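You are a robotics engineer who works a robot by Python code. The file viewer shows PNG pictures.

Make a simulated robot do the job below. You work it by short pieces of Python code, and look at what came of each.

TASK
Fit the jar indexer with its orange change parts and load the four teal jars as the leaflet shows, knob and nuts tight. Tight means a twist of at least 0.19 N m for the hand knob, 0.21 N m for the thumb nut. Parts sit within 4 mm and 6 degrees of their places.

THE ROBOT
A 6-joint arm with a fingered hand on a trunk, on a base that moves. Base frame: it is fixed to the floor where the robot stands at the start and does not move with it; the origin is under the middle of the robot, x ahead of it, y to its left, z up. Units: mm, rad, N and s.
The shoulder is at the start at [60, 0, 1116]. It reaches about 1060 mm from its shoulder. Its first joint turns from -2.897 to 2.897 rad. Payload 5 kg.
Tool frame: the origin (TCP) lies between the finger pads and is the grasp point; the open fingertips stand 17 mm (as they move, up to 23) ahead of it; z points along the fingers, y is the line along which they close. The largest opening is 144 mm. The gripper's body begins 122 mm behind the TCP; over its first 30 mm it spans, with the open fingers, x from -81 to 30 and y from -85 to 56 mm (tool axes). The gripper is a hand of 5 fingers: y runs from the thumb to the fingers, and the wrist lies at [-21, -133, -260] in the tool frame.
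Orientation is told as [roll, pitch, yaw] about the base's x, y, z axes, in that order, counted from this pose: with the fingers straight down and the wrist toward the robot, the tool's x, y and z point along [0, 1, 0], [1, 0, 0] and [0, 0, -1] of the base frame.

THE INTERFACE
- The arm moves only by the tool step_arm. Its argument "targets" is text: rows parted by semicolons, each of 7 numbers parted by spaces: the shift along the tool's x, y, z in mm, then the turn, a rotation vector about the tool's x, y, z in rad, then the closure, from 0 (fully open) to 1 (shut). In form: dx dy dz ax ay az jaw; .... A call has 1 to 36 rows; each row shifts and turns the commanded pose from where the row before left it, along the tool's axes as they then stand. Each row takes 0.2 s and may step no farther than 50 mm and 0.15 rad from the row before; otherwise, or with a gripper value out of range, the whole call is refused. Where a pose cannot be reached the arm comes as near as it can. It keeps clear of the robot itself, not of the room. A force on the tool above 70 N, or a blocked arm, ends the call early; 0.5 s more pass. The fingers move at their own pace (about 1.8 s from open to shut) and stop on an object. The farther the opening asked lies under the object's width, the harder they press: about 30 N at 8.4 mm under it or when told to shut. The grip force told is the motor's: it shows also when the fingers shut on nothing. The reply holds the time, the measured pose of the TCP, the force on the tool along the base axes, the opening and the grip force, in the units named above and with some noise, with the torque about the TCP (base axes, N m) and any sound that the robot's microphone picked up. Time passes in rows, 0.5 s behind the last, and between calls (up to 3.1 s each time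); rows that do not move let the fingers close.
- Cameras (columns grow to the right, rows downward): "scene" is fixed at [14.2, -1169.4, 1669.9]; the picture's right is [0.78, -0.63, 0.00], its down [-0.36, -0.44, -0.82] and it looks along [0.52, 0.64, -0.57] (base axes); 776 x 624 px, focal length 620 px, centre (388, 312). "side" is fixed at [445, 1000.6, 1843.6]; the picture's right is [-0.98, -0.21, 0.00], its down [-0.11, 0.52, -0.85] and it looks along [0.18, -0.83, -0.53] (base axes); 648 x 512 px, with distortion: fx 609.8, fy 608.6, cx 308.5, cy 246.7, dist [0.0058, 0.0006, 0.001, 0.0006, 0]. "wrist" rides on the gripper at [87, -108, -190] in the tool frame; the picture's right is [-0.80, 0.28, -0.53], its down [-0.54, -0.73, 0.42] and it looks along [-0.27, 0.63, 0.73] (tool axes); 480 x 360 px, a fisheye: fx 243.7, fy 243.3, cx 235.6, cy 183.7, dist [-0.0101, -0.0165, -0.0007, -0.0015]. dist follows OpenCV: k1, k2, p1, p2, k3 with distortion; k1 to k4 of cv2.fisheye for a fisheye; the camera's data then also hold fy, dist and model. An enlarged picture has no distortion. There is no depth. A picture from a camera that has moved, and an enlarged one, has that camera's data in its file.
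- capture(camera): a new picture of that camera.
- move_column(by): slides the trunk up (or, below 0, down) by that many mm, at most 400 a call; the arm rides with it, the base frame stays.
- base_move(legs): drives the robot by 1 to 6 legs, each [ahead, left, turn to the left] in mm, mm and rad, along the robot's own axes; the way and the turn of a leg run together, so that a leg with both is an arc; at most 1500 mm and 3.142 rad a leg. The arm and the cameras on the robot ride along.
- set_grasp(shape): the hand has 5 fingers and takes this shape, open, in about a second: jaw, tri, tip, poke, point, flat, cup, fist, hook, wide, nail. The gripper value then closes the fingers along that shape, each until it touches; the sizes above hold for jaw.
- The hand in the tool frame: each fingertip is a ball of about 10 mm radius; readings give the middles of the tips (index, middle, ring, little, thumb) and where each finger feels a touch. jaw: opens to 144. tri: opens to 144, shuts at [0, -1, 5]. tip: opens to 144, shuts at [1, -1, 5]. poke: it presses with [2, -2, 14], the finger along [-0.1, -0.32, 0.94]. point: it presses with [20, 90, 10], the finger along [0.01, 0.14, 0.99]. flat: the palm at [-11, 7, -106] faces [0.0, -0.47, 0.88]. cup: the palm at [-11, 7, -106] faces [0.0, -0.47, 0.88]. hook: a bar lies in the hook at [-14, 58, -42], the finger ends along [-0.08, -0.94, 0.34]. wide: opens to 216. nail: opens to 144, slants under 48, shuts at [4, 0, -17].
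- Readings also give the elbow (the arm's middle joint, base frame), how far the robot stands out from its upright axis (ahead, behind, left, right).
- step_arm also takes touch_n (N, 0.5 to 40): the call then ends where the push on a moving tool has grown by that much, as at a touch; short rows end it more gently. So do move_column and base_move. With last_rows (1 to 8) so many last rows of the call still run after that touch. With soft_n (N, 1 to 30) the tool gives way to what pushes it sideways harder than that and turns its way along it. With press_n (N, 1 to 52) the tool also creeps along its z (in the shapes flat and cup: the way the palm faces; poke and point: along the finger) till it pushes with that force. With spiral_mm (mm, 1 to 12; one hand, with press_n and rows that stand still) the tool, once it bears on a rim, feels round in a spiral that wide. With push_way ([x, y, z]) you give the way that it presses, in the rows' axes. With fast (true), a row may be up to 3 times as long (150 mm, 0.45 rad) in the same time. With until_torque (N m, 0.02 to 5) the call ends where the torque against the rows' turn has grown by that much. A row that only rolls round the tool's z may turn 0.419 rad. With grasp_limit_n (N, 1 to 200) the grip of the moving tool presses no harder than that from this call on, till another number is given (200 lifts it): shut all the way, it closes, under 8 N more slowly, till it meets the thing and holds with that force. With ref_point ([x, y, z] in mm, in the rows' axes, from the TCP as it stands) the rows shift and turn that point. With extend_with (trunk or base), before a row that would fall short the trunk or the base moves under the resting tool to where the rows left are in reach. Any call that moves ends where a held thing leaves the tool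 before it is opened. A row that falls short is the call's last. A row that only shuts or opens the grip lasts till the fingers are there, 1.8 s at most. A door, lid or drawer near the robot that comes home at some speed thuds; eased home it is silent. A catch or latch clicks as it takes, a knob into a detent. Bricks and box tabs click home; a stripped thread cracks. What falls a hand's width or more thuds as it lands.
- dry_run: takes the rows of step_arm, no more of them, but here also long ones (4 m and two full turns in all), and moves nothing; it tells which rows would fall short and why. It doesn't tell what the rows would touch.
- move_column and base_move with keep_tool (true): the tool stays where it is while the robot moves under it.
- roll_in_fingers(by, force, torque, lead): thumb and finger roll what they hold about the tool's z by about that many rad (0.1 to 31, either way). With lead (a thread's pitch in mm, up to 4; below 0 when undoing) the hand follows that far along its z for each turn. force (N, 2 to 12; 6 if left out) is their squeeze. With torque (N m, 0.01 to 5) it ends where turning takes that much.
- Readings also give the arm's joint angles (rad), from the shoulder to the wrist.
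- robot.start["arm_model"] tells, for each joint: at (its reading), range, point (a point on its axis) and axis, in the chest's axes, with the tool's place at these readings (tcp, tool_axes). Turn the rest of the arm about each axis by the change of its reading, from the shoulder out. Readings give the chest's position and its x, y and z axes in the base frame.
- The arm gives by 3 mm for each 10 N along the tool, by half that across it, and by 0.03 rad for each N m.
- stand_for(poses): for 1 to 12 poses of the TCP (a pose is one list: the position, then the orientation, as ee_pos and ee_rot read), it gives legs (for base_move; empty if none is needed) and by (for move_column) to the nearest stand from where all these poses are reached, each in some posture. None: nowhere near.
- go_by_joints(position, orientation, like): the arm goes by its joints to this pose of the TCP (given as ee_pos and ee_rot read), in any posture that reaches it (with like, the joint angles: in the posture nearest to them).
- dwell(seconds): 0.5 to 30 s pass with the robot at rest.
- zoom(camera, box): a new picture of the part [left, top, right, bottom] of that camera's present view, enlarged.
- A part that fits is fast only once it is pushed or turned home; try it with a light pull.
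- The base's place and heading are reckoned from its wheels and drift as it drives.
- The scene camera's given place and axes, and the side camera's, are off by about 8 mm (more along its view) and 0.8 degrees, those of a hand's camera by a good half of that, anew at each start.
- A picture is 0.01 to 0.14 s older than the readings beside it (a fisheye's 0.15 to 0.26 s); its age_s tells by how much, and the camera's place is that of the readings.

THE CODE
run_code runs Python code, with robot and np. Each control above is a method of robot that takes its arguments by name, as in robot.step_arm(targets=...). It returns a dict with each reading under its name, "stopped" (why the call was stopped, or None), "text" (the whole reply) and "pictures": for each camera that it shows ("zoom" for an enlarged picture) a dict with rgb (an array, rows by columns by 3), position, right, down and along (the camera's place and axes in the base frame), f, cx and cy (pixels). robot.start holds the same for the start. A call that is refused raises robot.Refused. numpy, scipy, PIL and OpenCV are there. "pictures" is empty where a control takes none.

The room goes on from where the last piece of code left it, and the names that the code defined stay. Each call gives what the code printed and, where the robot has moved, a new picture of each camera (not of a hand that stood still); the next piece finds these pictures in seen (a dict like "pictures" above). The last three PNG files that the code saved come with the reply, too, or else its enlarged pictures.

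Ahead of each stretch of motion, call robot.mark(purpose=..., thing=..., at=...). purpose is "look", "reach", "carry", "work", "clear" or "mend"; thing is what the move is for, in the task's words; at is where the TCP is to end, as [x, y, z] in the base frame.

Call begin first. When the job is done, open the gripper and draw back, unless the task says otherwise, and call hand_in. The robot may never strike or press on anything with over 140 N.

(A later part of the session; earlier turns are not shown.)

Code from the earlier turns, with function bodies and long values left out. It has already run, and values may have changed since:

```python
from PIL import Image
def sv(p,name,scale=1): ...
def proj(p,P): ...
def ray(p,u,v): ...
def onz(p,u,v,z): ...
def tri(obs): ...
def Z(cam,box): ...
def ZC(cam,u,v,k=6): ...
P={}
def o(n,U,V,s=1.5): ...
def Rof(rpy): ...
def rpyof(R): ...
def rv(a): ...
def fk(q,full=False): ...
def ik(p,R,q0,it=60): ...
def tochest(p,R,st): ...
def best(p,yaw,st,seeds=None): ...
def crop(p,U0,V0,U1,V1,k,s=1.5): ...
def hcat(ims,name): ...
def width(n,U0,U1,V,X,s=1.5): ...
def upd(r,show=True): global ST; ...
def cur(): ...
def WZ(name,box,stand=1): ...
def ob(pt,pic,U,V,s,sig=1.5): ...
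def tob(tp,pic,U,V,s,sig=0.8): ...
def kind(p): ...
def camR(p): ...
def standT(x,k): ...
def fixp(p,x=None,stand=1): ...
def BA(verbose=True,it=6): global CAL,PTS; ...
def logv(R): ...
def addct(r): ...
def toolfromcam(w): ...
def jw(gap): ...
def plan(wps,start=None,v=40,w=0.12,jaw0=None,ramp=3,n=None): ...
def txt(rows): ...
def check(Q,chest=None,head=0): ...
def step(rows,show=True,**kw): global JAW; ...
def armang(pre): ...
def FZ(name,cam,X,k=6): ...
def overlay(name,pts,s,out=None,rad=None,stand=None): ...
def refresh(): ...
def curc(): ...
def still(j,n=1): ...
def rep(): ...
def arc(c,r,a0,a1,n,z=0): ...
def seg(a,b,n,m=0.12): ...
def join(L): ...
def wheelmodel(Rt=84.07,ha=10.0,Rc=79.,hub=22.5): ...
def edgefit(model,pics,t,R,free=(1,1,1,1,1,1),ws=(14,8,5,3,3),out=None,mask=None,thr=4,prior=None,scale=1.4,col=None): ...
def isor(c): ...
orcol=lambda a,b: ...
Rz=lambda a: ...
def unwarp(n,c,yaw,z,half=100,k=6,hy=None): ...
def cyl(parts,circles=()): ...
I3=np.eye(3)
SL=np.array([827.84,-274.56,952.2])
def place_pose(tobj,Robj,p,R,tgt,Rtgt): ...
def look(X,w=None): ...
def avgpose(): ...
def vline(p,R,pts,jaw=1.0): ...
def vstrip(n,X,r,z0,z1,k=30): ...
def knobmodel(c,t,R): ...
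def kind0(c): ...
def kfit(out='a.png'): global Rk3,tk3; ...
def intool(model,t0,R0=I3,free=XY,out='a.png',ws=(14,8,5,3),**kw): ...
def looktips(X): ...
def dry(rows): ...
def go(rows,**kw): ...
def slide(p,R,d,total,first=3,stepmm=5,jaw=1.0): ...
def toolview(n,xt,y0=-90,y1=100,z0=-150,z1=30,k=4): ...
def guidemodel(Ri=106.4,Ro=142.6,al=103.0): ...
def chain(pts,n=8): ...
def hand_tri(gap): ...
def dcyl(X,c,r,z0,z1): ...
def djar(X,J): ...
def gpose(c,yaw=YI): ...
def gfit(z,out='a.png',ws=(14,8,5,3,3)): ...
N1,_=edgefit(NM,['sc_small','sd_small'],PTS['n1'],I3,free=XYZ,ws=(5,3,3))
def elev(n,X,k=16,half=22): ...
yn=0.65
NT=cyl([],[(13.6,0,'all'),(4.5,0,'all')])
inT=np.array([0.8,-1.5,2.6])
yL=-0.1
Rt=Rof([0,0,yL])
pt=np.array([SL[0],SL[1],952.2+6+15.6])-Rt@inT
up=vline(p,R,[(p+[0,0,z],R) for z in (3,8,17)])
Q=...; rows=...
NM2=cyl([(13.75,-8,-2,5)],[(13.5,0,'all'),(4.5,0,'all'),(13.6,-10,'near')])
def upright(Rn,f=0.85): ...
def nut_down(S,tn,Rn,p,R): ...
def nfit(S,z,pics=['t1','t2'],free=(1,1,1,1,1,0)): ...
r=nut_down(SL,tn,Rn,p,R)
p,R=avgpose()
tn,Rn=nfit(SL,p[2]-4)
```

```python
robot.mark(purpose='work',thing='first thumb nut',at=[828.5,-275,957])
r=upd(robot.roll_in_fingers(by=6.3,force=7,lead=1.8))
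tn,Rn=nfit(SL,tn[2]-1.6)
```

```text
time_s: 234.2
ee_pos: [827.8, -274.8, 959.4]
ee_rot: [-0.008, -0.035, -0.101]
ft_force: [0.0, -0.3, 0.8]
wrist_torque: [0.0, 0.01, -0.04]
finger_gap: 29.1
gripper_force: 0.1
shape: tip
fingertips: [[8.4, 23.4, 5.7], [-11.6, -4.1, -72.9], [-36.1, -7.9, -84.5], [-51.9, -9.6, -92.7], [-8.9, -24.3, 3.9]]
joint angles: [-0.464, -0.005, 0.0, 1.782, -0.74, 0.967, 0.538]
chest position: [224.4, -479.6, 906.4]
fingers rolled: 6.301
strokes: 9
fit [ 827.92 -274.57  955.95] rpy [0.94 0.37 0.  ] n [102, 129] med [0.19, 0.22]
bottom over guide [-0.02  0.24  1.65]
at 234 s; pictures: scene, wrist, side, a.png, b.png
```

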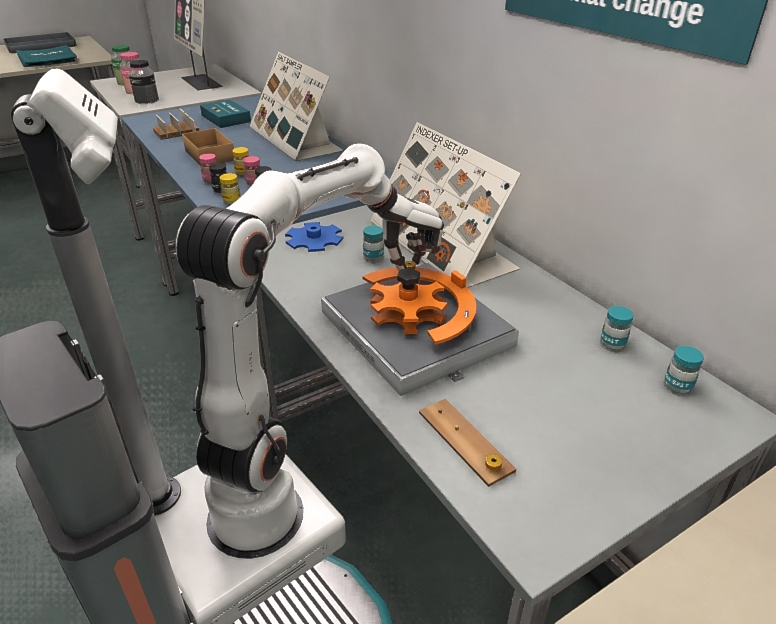

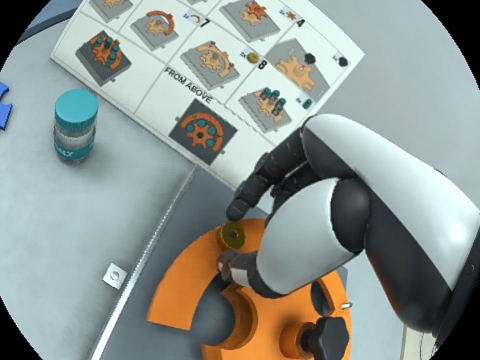

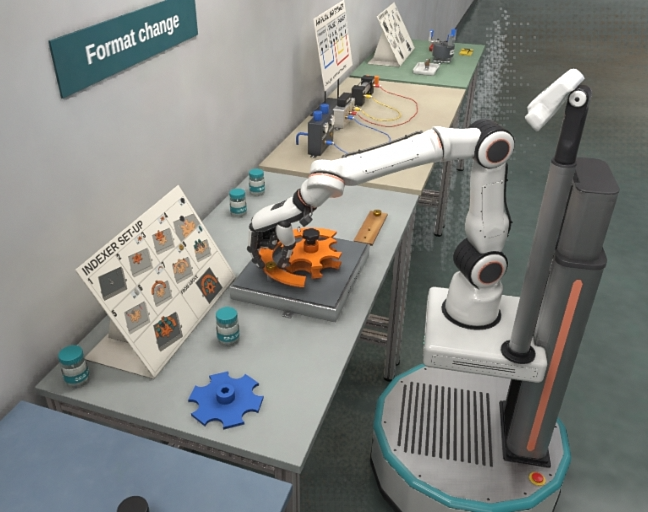

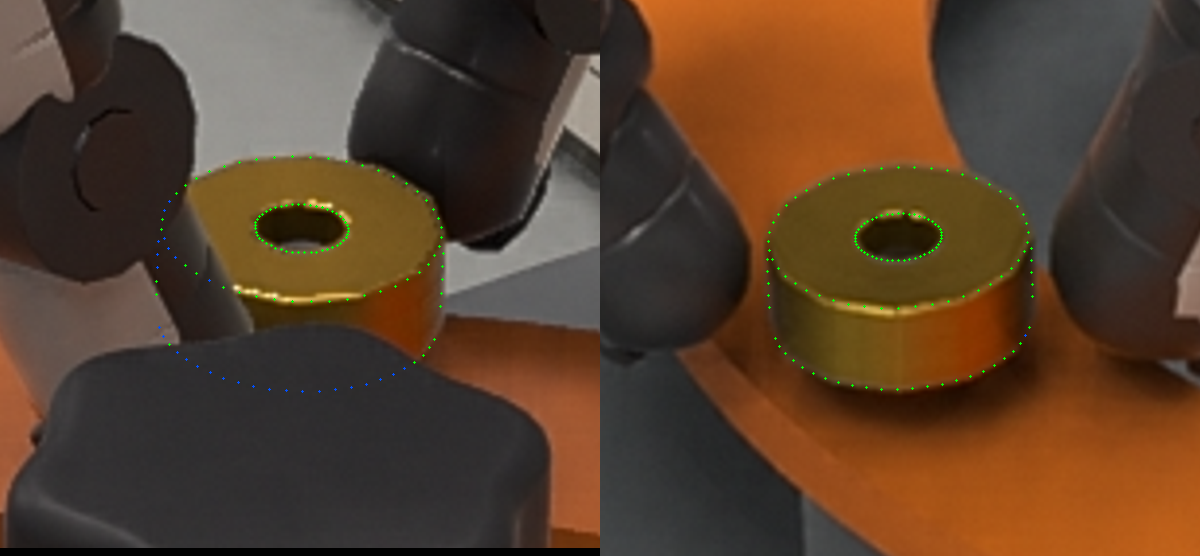

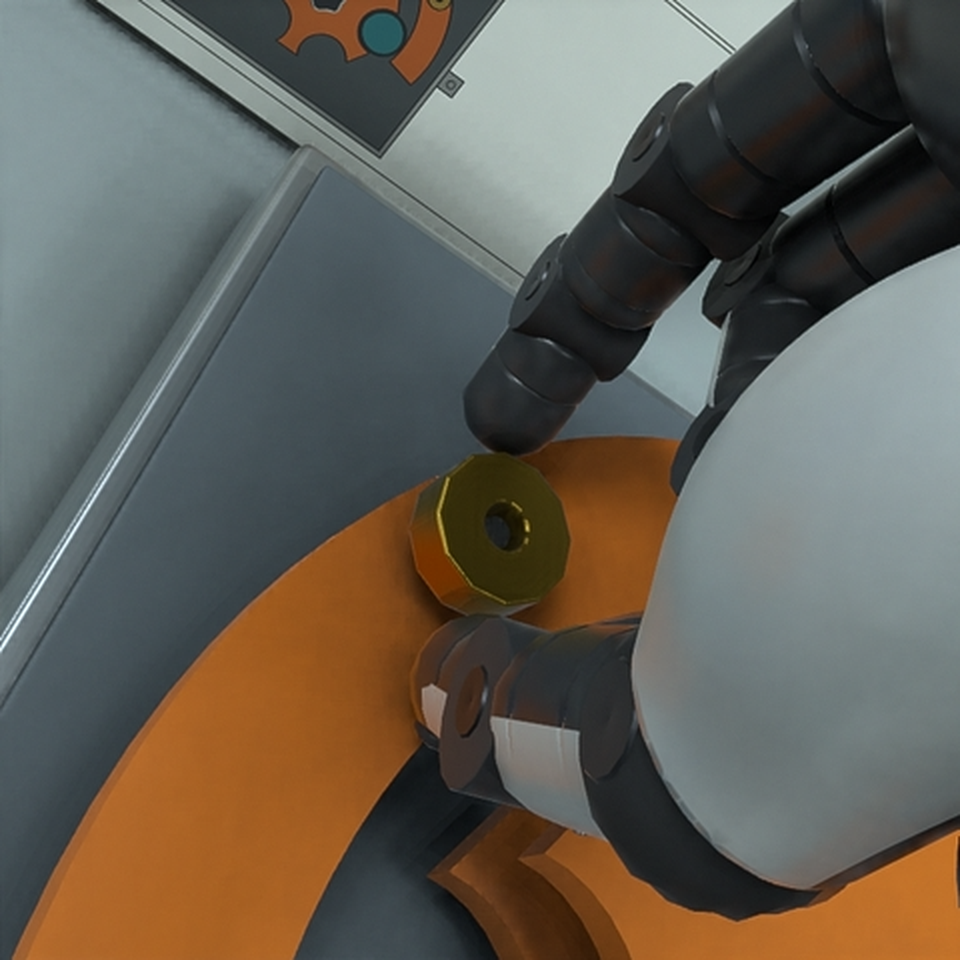

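```python
r=upd(robot.roll_in_fingers(by=11,force=9,lead=1.5))
tn,Rn=nfit(SL,954.3)
```

```text
time_s: 268.6
ee_pos: [827.3, -277.3, 956.3]
ee_rot: [-0.01, -0.034, -0.096]
ft_force: [-0.6, -3.3, -0.3]
mean force: [-0.86, -0.02, -0.08]
wrist_torque: [-0.06, 0.01, 0.07]
finger_gap: 33.8
gripper_force: 0.1
shape: tip
fingertips: [[2.9, 25.7, 5.4], [-11.3, -3.5, -71.9], [-34.7, -8.3, -83.0], [-51.6, -9.7, -91.2], [-6.7, -27.5, 3.9]]
touch: [-, -, -, -, [-1.7, -30.9, 17.1]]
joint angles: [-0.463, -0.005, 0.0, 1.789, -0.74, 0.96, 0.539]
chest position: [224.4, -479.7, 906.4]
fingers rolled: 10.629
strokes: 16
stopped: it turns too hard, or the strokes slip, at about 0.34 N m
fit [ 827.9  -274.45  953.31] rpy [0.83 0.14 0.  ] n [97, 129] med [0.19, 0.21]
bottom over guide [ 0.02  0.33 -0.98]
at 269 s; pictures: scene, wrist, side, a.png, b.png
```

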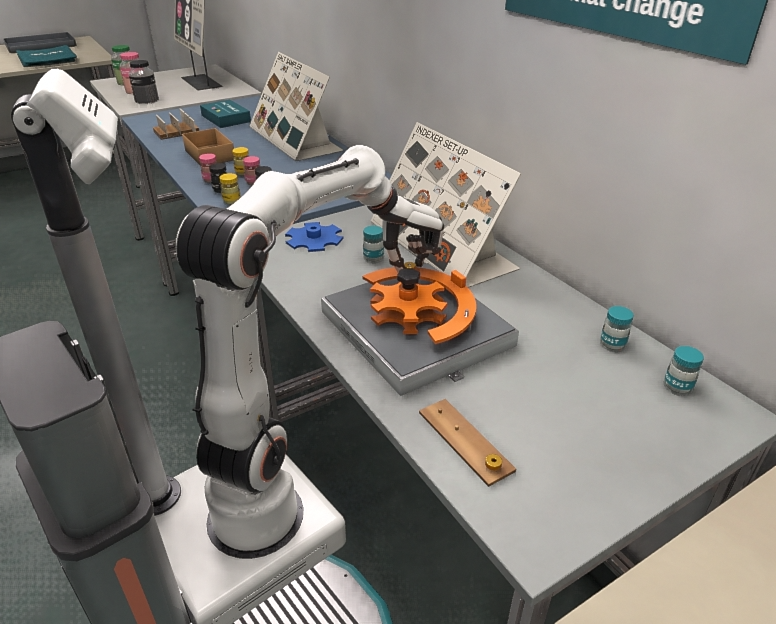

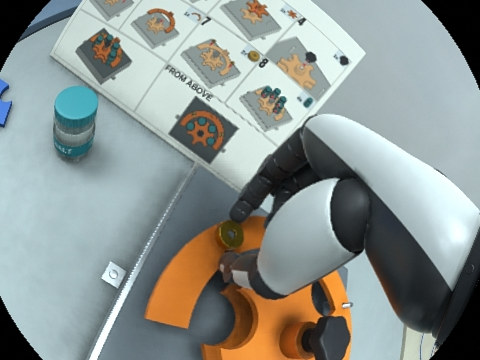

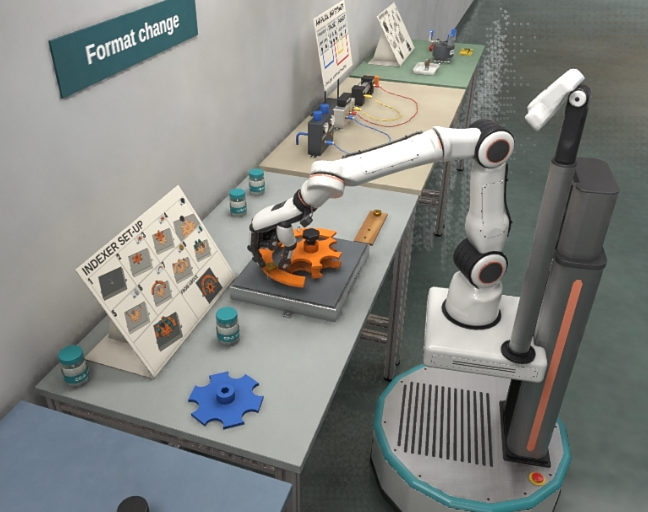

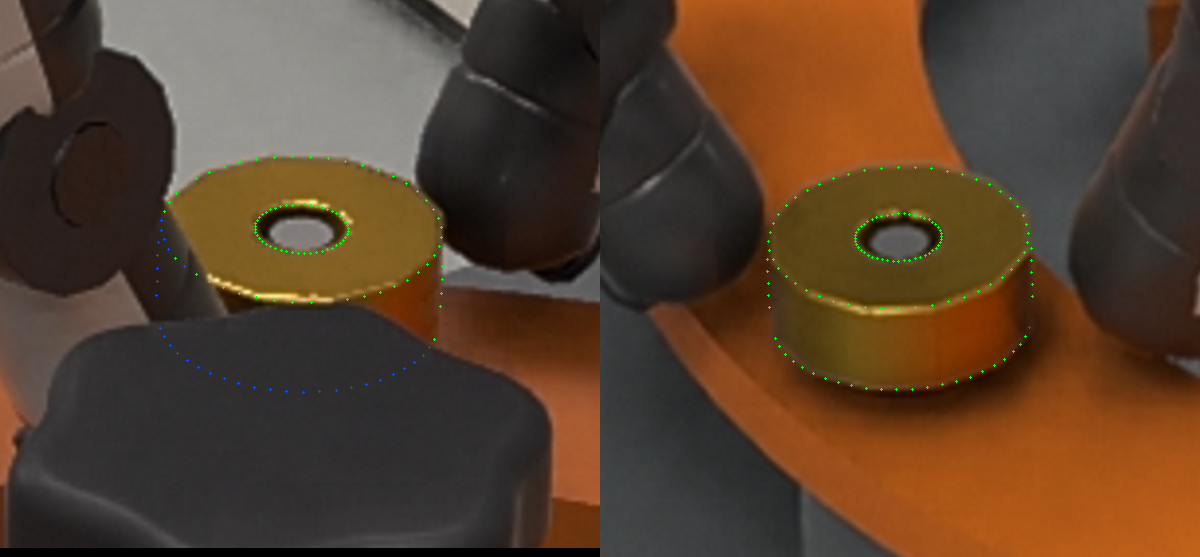

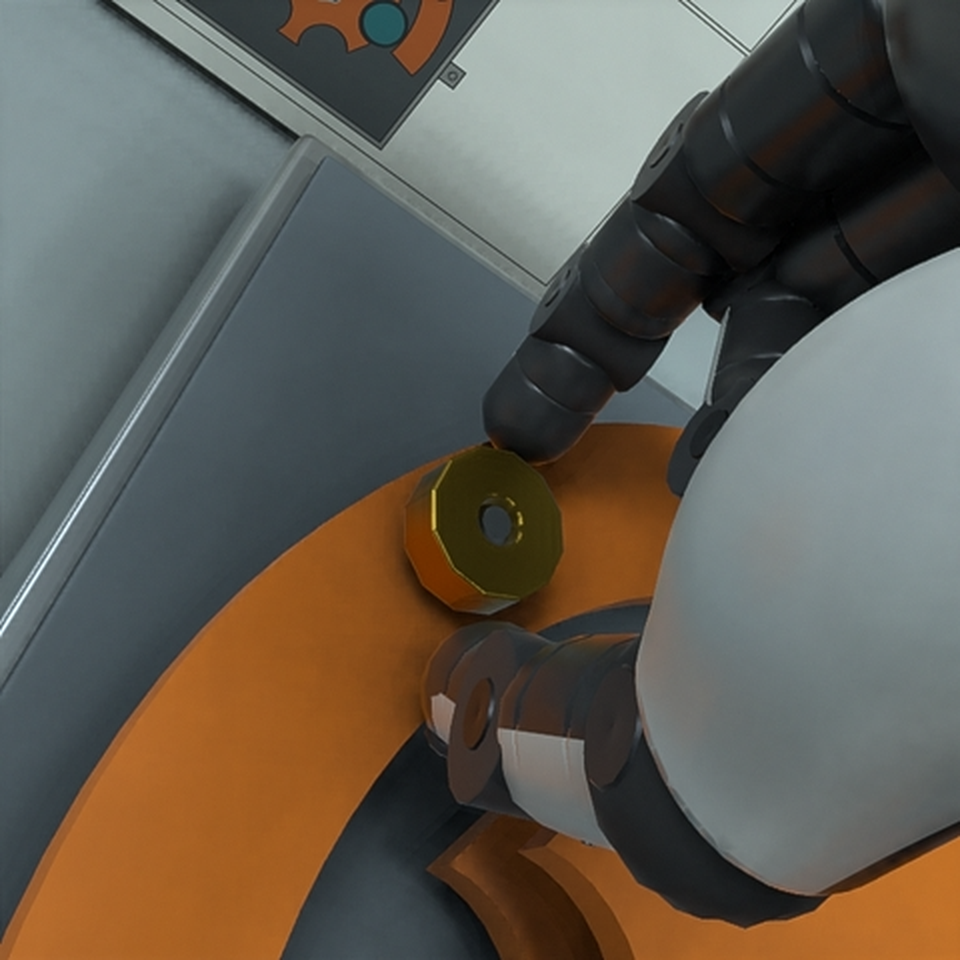

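```python
def nutang(pic,t):
    im=np.array(unwarp(pic,t,0,t[2],half=20,k=10)).astype(float);return im
def nut12(c,t,R):
    L=[]
    for k in range(12):
        a0,a1=k*np.pi/6,(k+1)*np.pi/6;L.append(seg([13.9*np.cos(a0),13.9*np.sin(a0),-0.2],[13.9*np.cos(a1),13.9*np.sin(a1),-0.2],8,0.08))
    return join(L)
before=unwarp('t2',tn,0,tn[2],half=20,k=15)
j=jw(34)
rows=np.array([[1.8,0.9,-0.7,0,0,0,j],[0,0,0,0,0,0,j],[0,0,0,0,0,0,1],[0,0,0,0,0,0,1],[0,0,0,0,0,0,1],[0,0,0,0,0,0,1]])
r=go(rows,grasp_limit_n=25)
r=go(np.tile([0,0,0,0,0,0.02,1.],(30,1)),until_torque=0.28)
tn,Rn=nfit(SL,953.3)
hcat([before,unwarp('t2',tn,0,tn[2],half=20,k=15)],'c.png')
```

```text
time_s: 272.1
ee_pos: [829.6, -278.8, 955.8]
ee_rot: [-0.013, -0.032, -0.098]
ft_force: [-0.4, -9.6, -0.2]
mean force: [-2.65, -7.3, 0.13]
wrist_torque: [-0.07, 0.07, 0.13]
finger_gap: 12.7
gripper_force: 24.5
shape: tip
fingertips: [[1.3, 18.1, 5.2], [-12.4, -2.7, -82.7], [-35.8, -6.0, -92.7], [-52.1, -7.4, -99.7], [-10.8, -15.8, 3.6]]
touch: [[0.6, 12.0, 4.2], -, -, -, [-6.2, -12.8, 6.1]]
joint angles: [-0.463, 0.0, 0.0, 1.782, -0.742, 0.965, 0.532]
joints allow a turn about the tool's z of: [1.745, -2.443]
chest position: [224.5, -480.8, 906.3]
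time_s: 274.8
ee_pos: [827.9, -286.7, 956.3]
ee_rot: [-0.028, -0.028, -0.234]
ft_force: [-6.6, -21.5, 0.1]
wrist_torque: [-0.18, 0.16, 0.04]
finger_gap: 11.6
gripper_force: 25.4
shape: tip
fingertips: [[1.1, 15.4, 4.1], [-12.4, -2.7, -82.7], [-35.2, -5.8, -93.0], [-52.6, -7.7, -101.5], [-5.6, -13.6, 4.4]]
touch: [[6.0, 9.9, 3.7], -, -, -, [-0.2, -12.8, 8.9]]
joint angles: [-0.49, 0.023, 0.0, 1.758, -0.864, 1.077, 0.675]
joints allow a turn about the tool's z of: [1.571, -2.443]
chest position: [223.6, -481.3, 907.1]
stopped in row 8: the torque grew by the amount asked; the commanded pose is now the measured one
fit [ 827.75 -274.03  953.45] rpy [3.06 0.88 0.01] n [42, 123] med [0.19, 0.12]
bottom over guide [-0.33  1.37 -0.82]
at 275 s; pictures: scene, wrist, side, a.png, b.png, c.png
```

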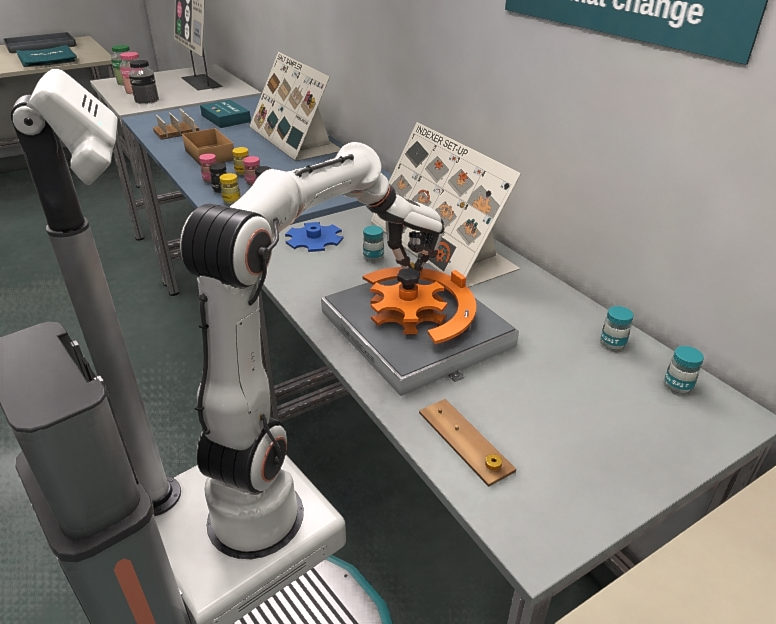

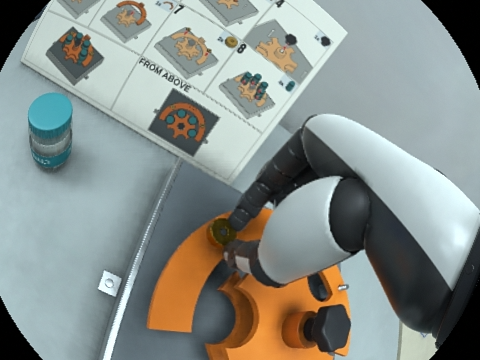

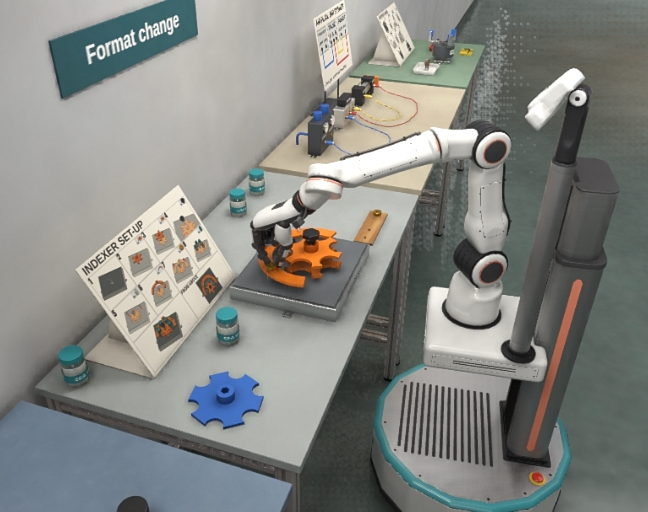

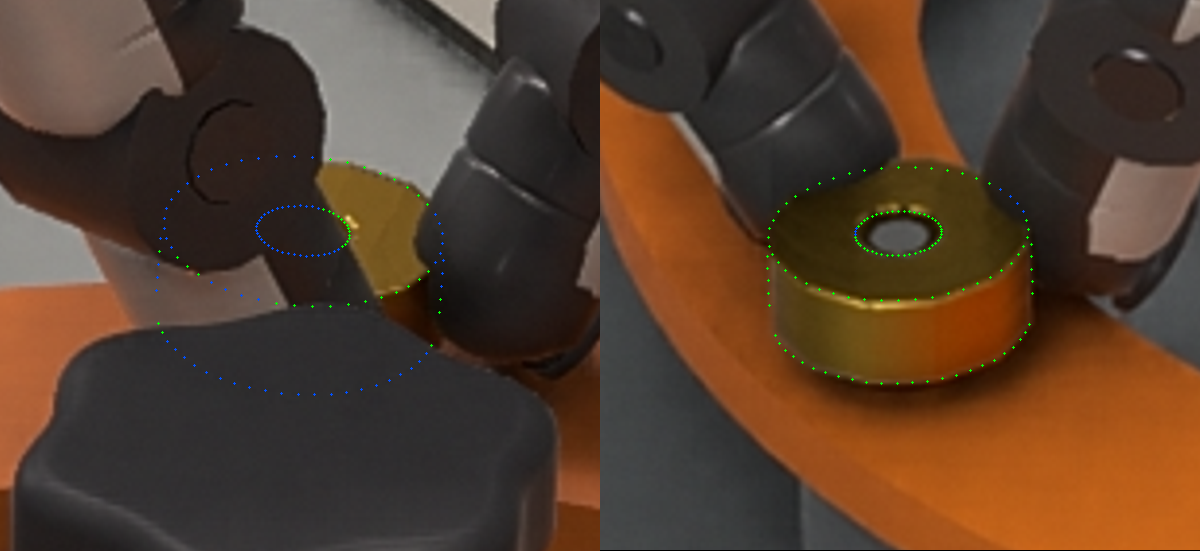

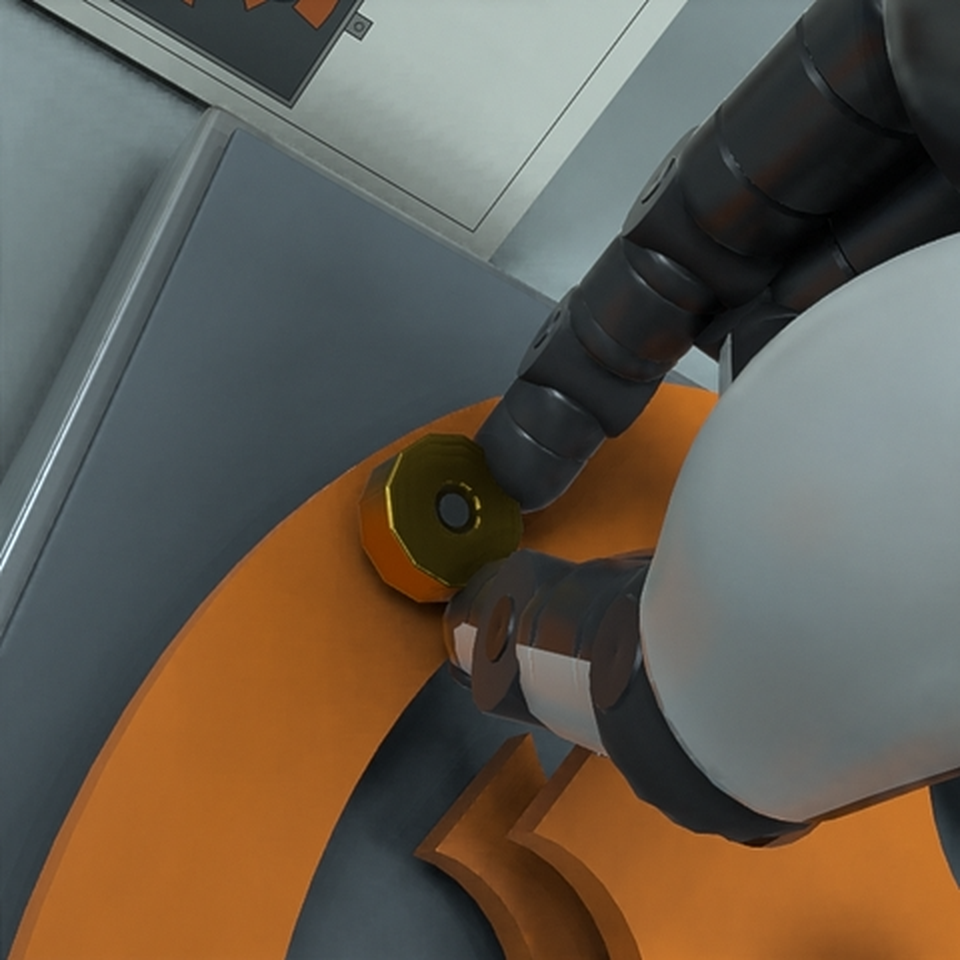

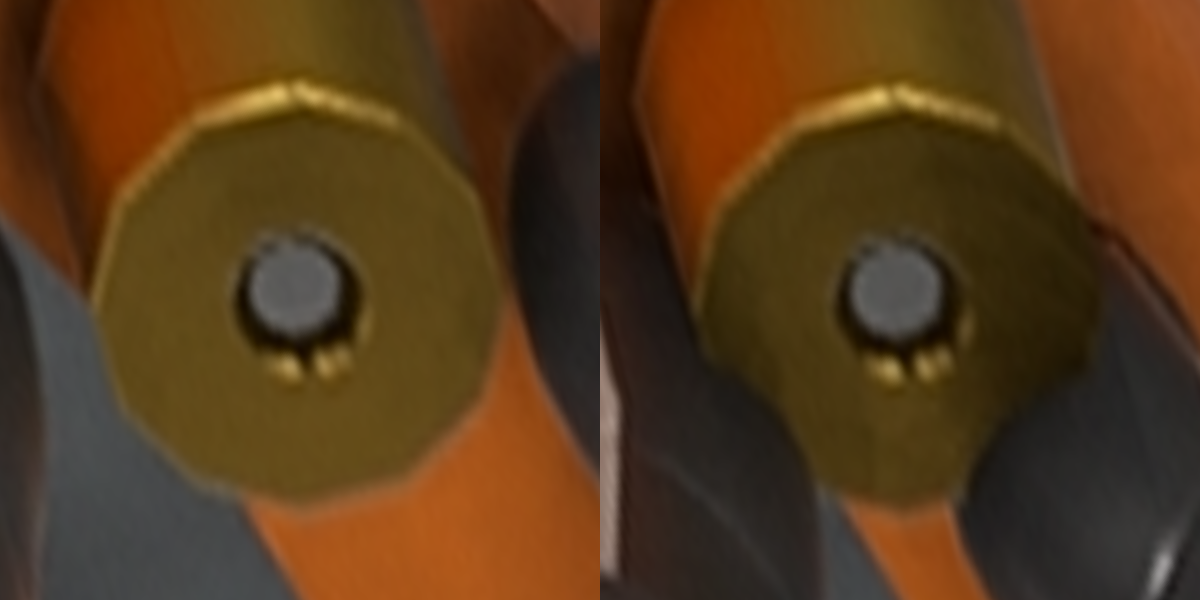

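```python
robot.mark(purpose='mend',thing='first thumb nut',at=[828.5,-275,957])
j=jw(36)
r=go(np.array([[0,0,0,0,0,0,j],[0,0,-1.0,0,0,0,j],[0,0,0,0,0,0,j],[0,0,0,0,0,0,j]]))
tn,Rn=nfit(SL,953.3)
p,R=avgpose()
tq,pc,Rc_=intool(NT,np.array([SL[0],SL[1],953.5]),out='c.png');print('nut in tool',Rc_.T@(tq-pc),R.T@(np.array([SL[0],SL[1],953.5])-p))
```

```text
time_s: 278.0
ee_pos: [829.4, -281.6, 955.9]
ee_rot: [-0.024, -0.036, -0.235]
ft_force: [-2.2, -7.3, -1.2]
mean force: [-2.74, -6.2, -1.01]
wrist_torque: [-0.16, 0.0, 0.3]
finger_gap: 36.2
gripper_force: 0.0
shape: tip
fingertips: [[0.5, 28.3, 5.6], [-12.4, -5.9, -67.4], [-34.7, -10.7, -79.4], [-52.7, -12.2, -88.8], [-5.0, -30.6, 4.3]]
touch: [-, -, -, -, [-1.0, -34.0, 16.4]]
joint angles: [-0.496, 0.024, 0.0, 1.758, -0.869, 1.07, 0.688]
joints allow a turn about the tool's z of: [1.571, -2.443]
chest position: [223.8, -480.5, 905.9]
fit [ 827.89 -274.5   953.33] rpy [1.03 0.11 0.  ] n [103, 127] med [0.2, 0.22]
bottom over guide [ 0.02  0.34 -0.97]
fit [ 828.98 -275.15  953.5 ] rpy [0. 0. 0.] n [94] med [0.26]
nut in tool [ 5.84 -2.19  2.13] [ 6.34 -3.33  2.1 ]
at 278 s; pictures: scene, wrist, side, a.png, b.png, c.png
```

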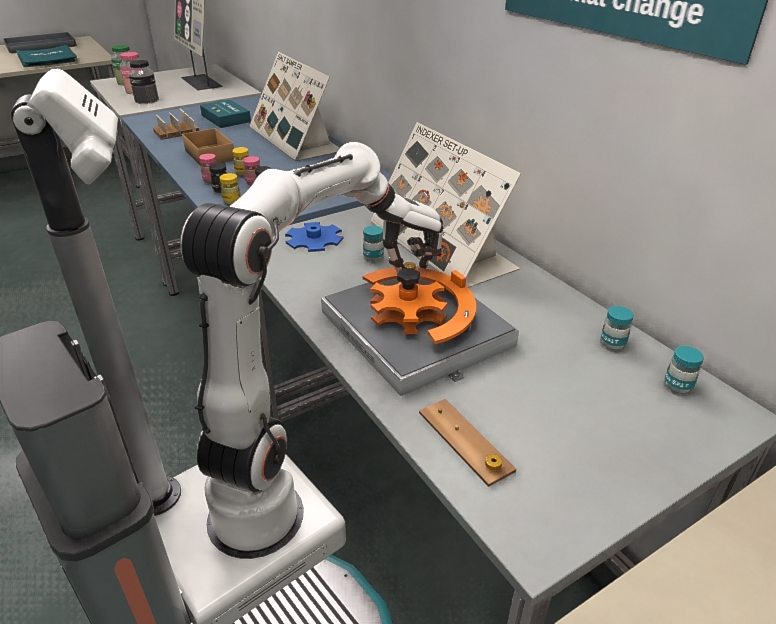

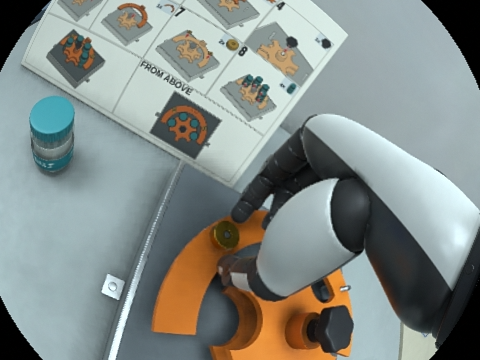

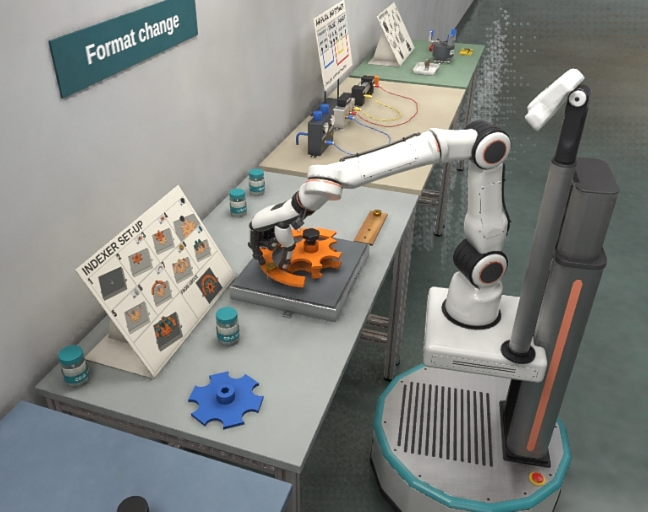

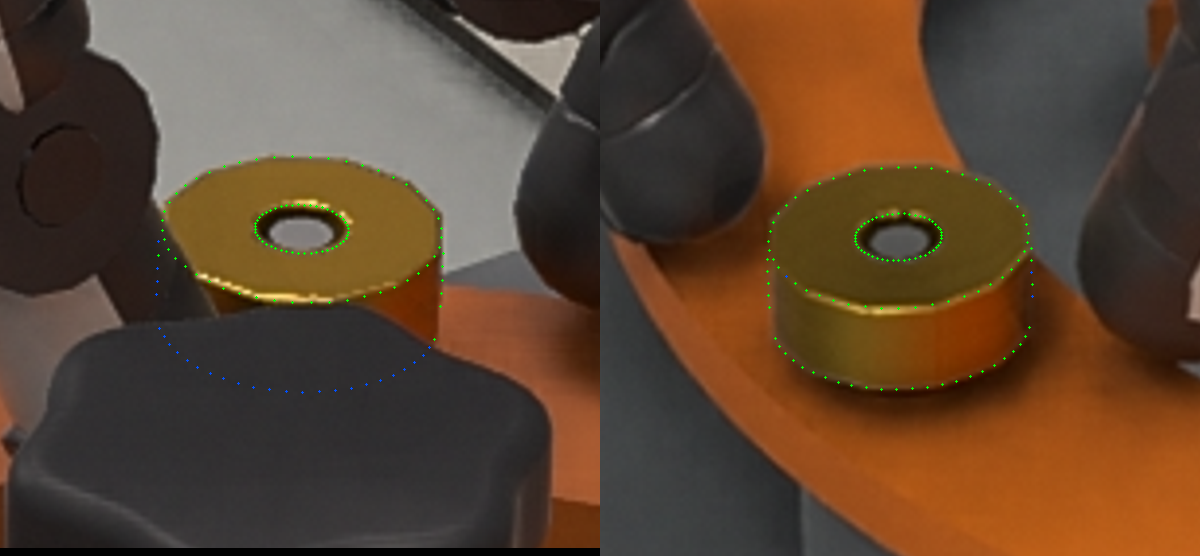

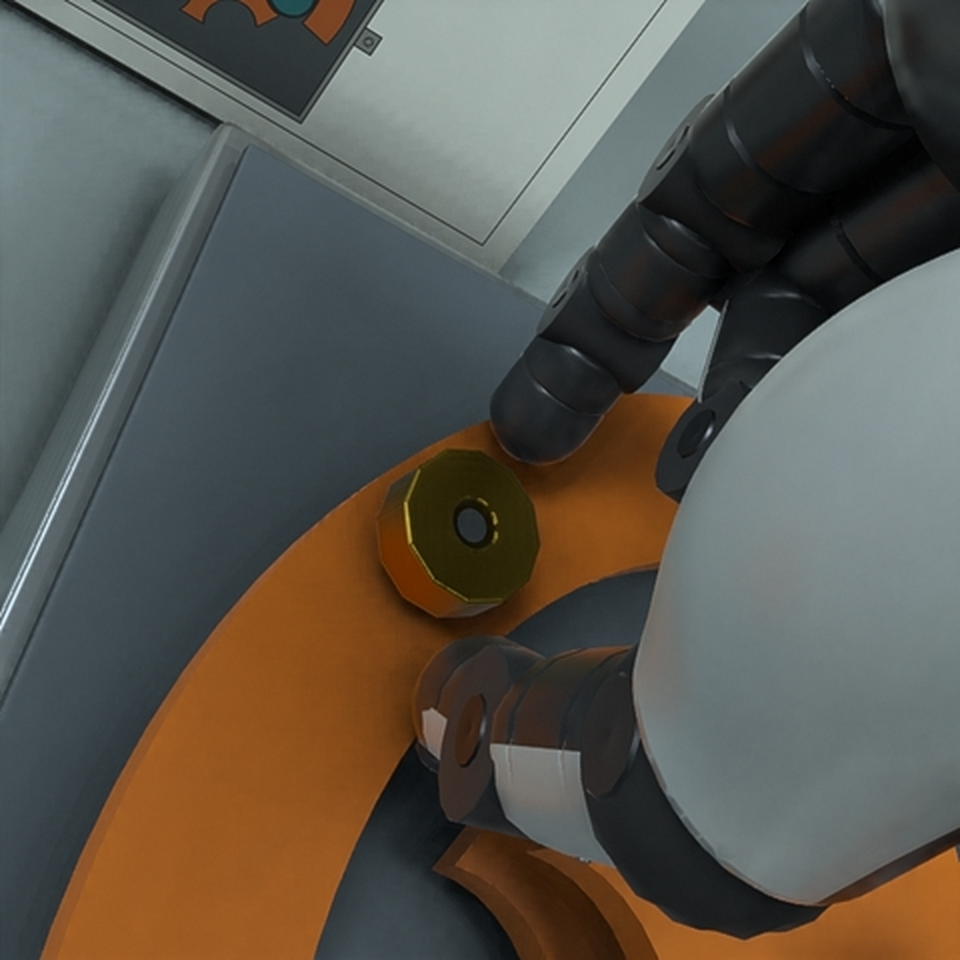

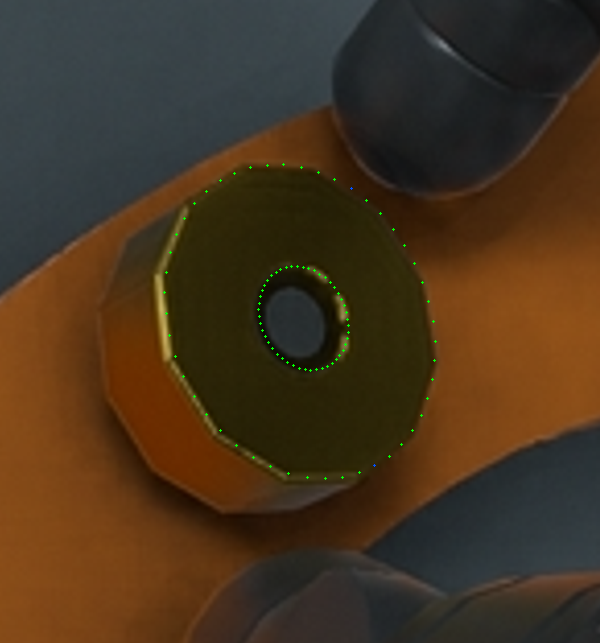

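```python
p,R=avgpose()
j=jw(33)
def around(S,z,yaw,c=(0.4,-1.2)):
    R_=Rof([0,0,yaw]);q=np.array([S[0],S[1],z])-R_@[c[0],c[1],0];return q,R_
# first free the nail, then swing about the nut's axis
pts=[(p+[0,0,5],R)]
for k,y in enumerate(np.linspace(-0.235,1.0,11)[1:]):
    q,R_=around(SL,962.5,y);pts.append((q,R_))
rows=vline(p,R,pts,j);rows[0,6]=jw(36)
r=go(np.r_[rows,still(j,2)])
p,R=avgpose();print(p,np.degrees(rpyof(R)))
look(SL+[0,0,5])
tq,pc,Rc_=intool(NT,np.array([SL[0],SL[1],953.5]),out='c.png');print('nut in tool',Rc_.T@(tq-pc),R.T@(np.array([SL[0],SL[1],953.5])-p))
looktips(SL+[0,0,5]);sv(P['t3'],'a.png',2)
```

```text
time_s: 281.6
ee_pos: [826.9, -271.4, 963.7]
ee_rot: [0.002, -0.014, 0.996]
ft_force: [-0.4, 0.5, 0.5]
mean force: [-0.05, 0.01, -0.16]
wrist_torque: [-0.02, -0.02, -0.01]
finger_gap: 32.1
gripper_force: 0.1
shape: tip
fingertips: [[-0.2, 26.5, 6.1], [-12.4, -4.6, -66.9], [-34.8, -10.1, -77.0], [-50.5, -12.3, -87.4], [0.1, -27.9, 4.5]]
joint angles: [-0.169, 0.126, 0.0, 1.613, 0.246, 1.173, -1.361]
joints allow a turn about the tool's z of: [2.793, -1.222]
chest position: [224.0, -480.1, 905.9]
[ 827.62 -270.79  963.11] [ 0.12 -0.79 57.02]
fit [ 829.15 -274.48  953.5 ] rpy [0. 0. 0.] n [88] med [0.31]
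nut in tool [-3.04 -3.29  8.97] [-2.26 -3.18  9.56]
[ 827.62 -270.79  963.11] [ 0.12 -0.79 57.02]
at 282 s; pictures: scene, wrist, side, c.png, b.png, a.png
```

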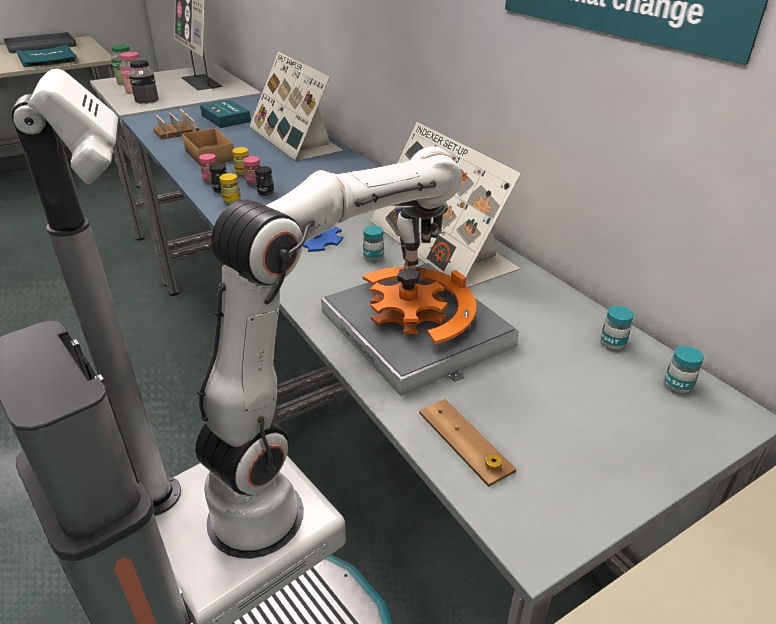

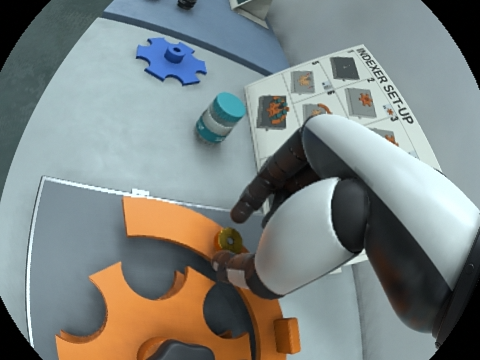

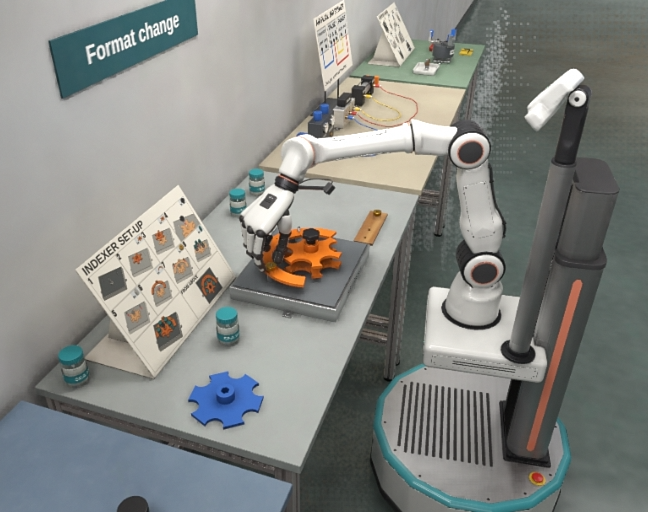

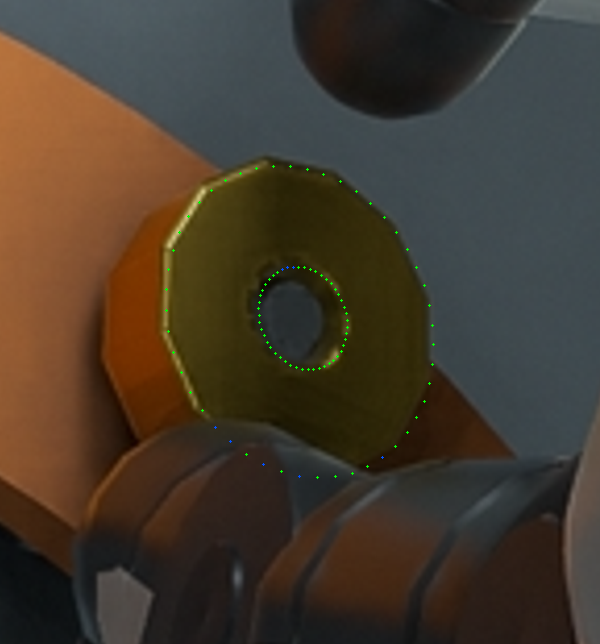

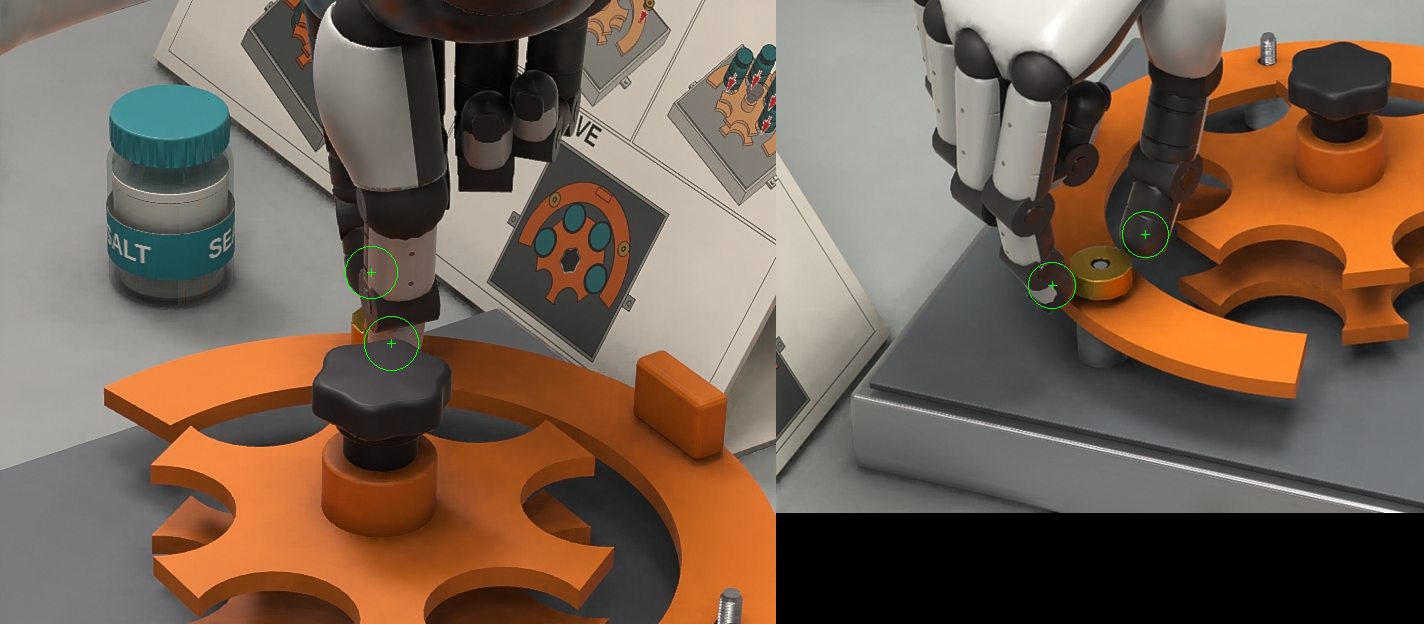

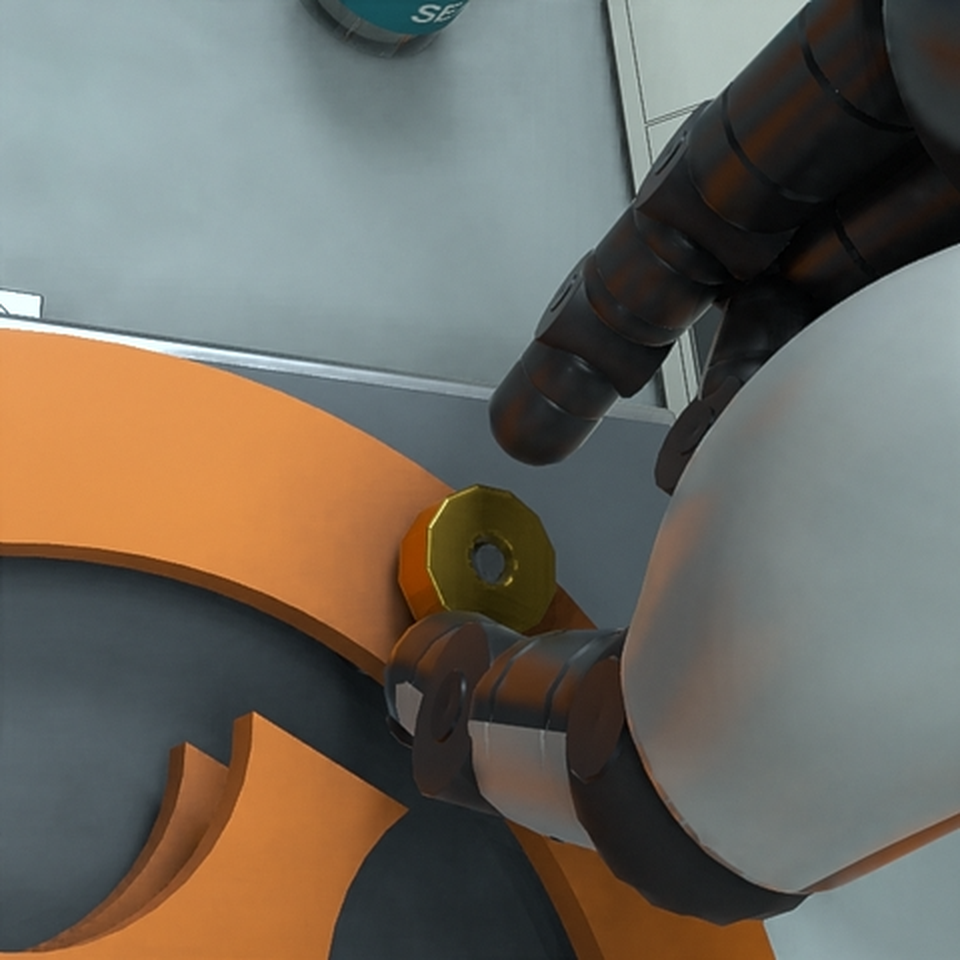

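```python
p,R=avgpose()
R1=Rof([0,0,1.0]);q=p+R@[-2.8,-2.2,0];q[2]=957.2
rows=vline(p,R,[(q+[0,0,4],R1),(q,R1),(q,R1)],jw(33))
robot.mark(purpose='work',thing='first thumb nut',at=q.tolist())
r=go(np.r_[rows,still(1,5)],grasp_limit_n=20)
WZ('t3',[150,140,310,300]);sv(P['t3'],'a.png',2)
```

```text
time_s: 284.7
ee_pos: [830.9, -274.5, 955.9]
ee_rot: [0.004, 0.004, 0.998]
ft_force: [2.0, -1.2, -0.4]
mean force: [0.69, -0.19, 0.01]
wrist_torque: [0.02, -0.03, -0.05]
finger_gap: 23.7
gripper_force: 20.3
shape: tip
fingertips: [[0.4, 19.2, 5.2], [-12.2, -3.7, -82.9], [-35.4, -7.1, -92.5], [-52.1, -7.9, -100.1], [0.7, -22.6, 4.0]]
touch: [[1.6, 13.0, 5.0], -, -, -, [-0.6, -15.2, 4.0]]
joint angles: [-0.168, 0.138, 0.0, 1.609, 0.234, 1.178, -1.365]
joints allow a turn about the tool's z of: [2.793, -1.222]
chest position: [224.2, -480.1, 905.9]
at 285 s; pictures: scene, wrist, side, a.png
```

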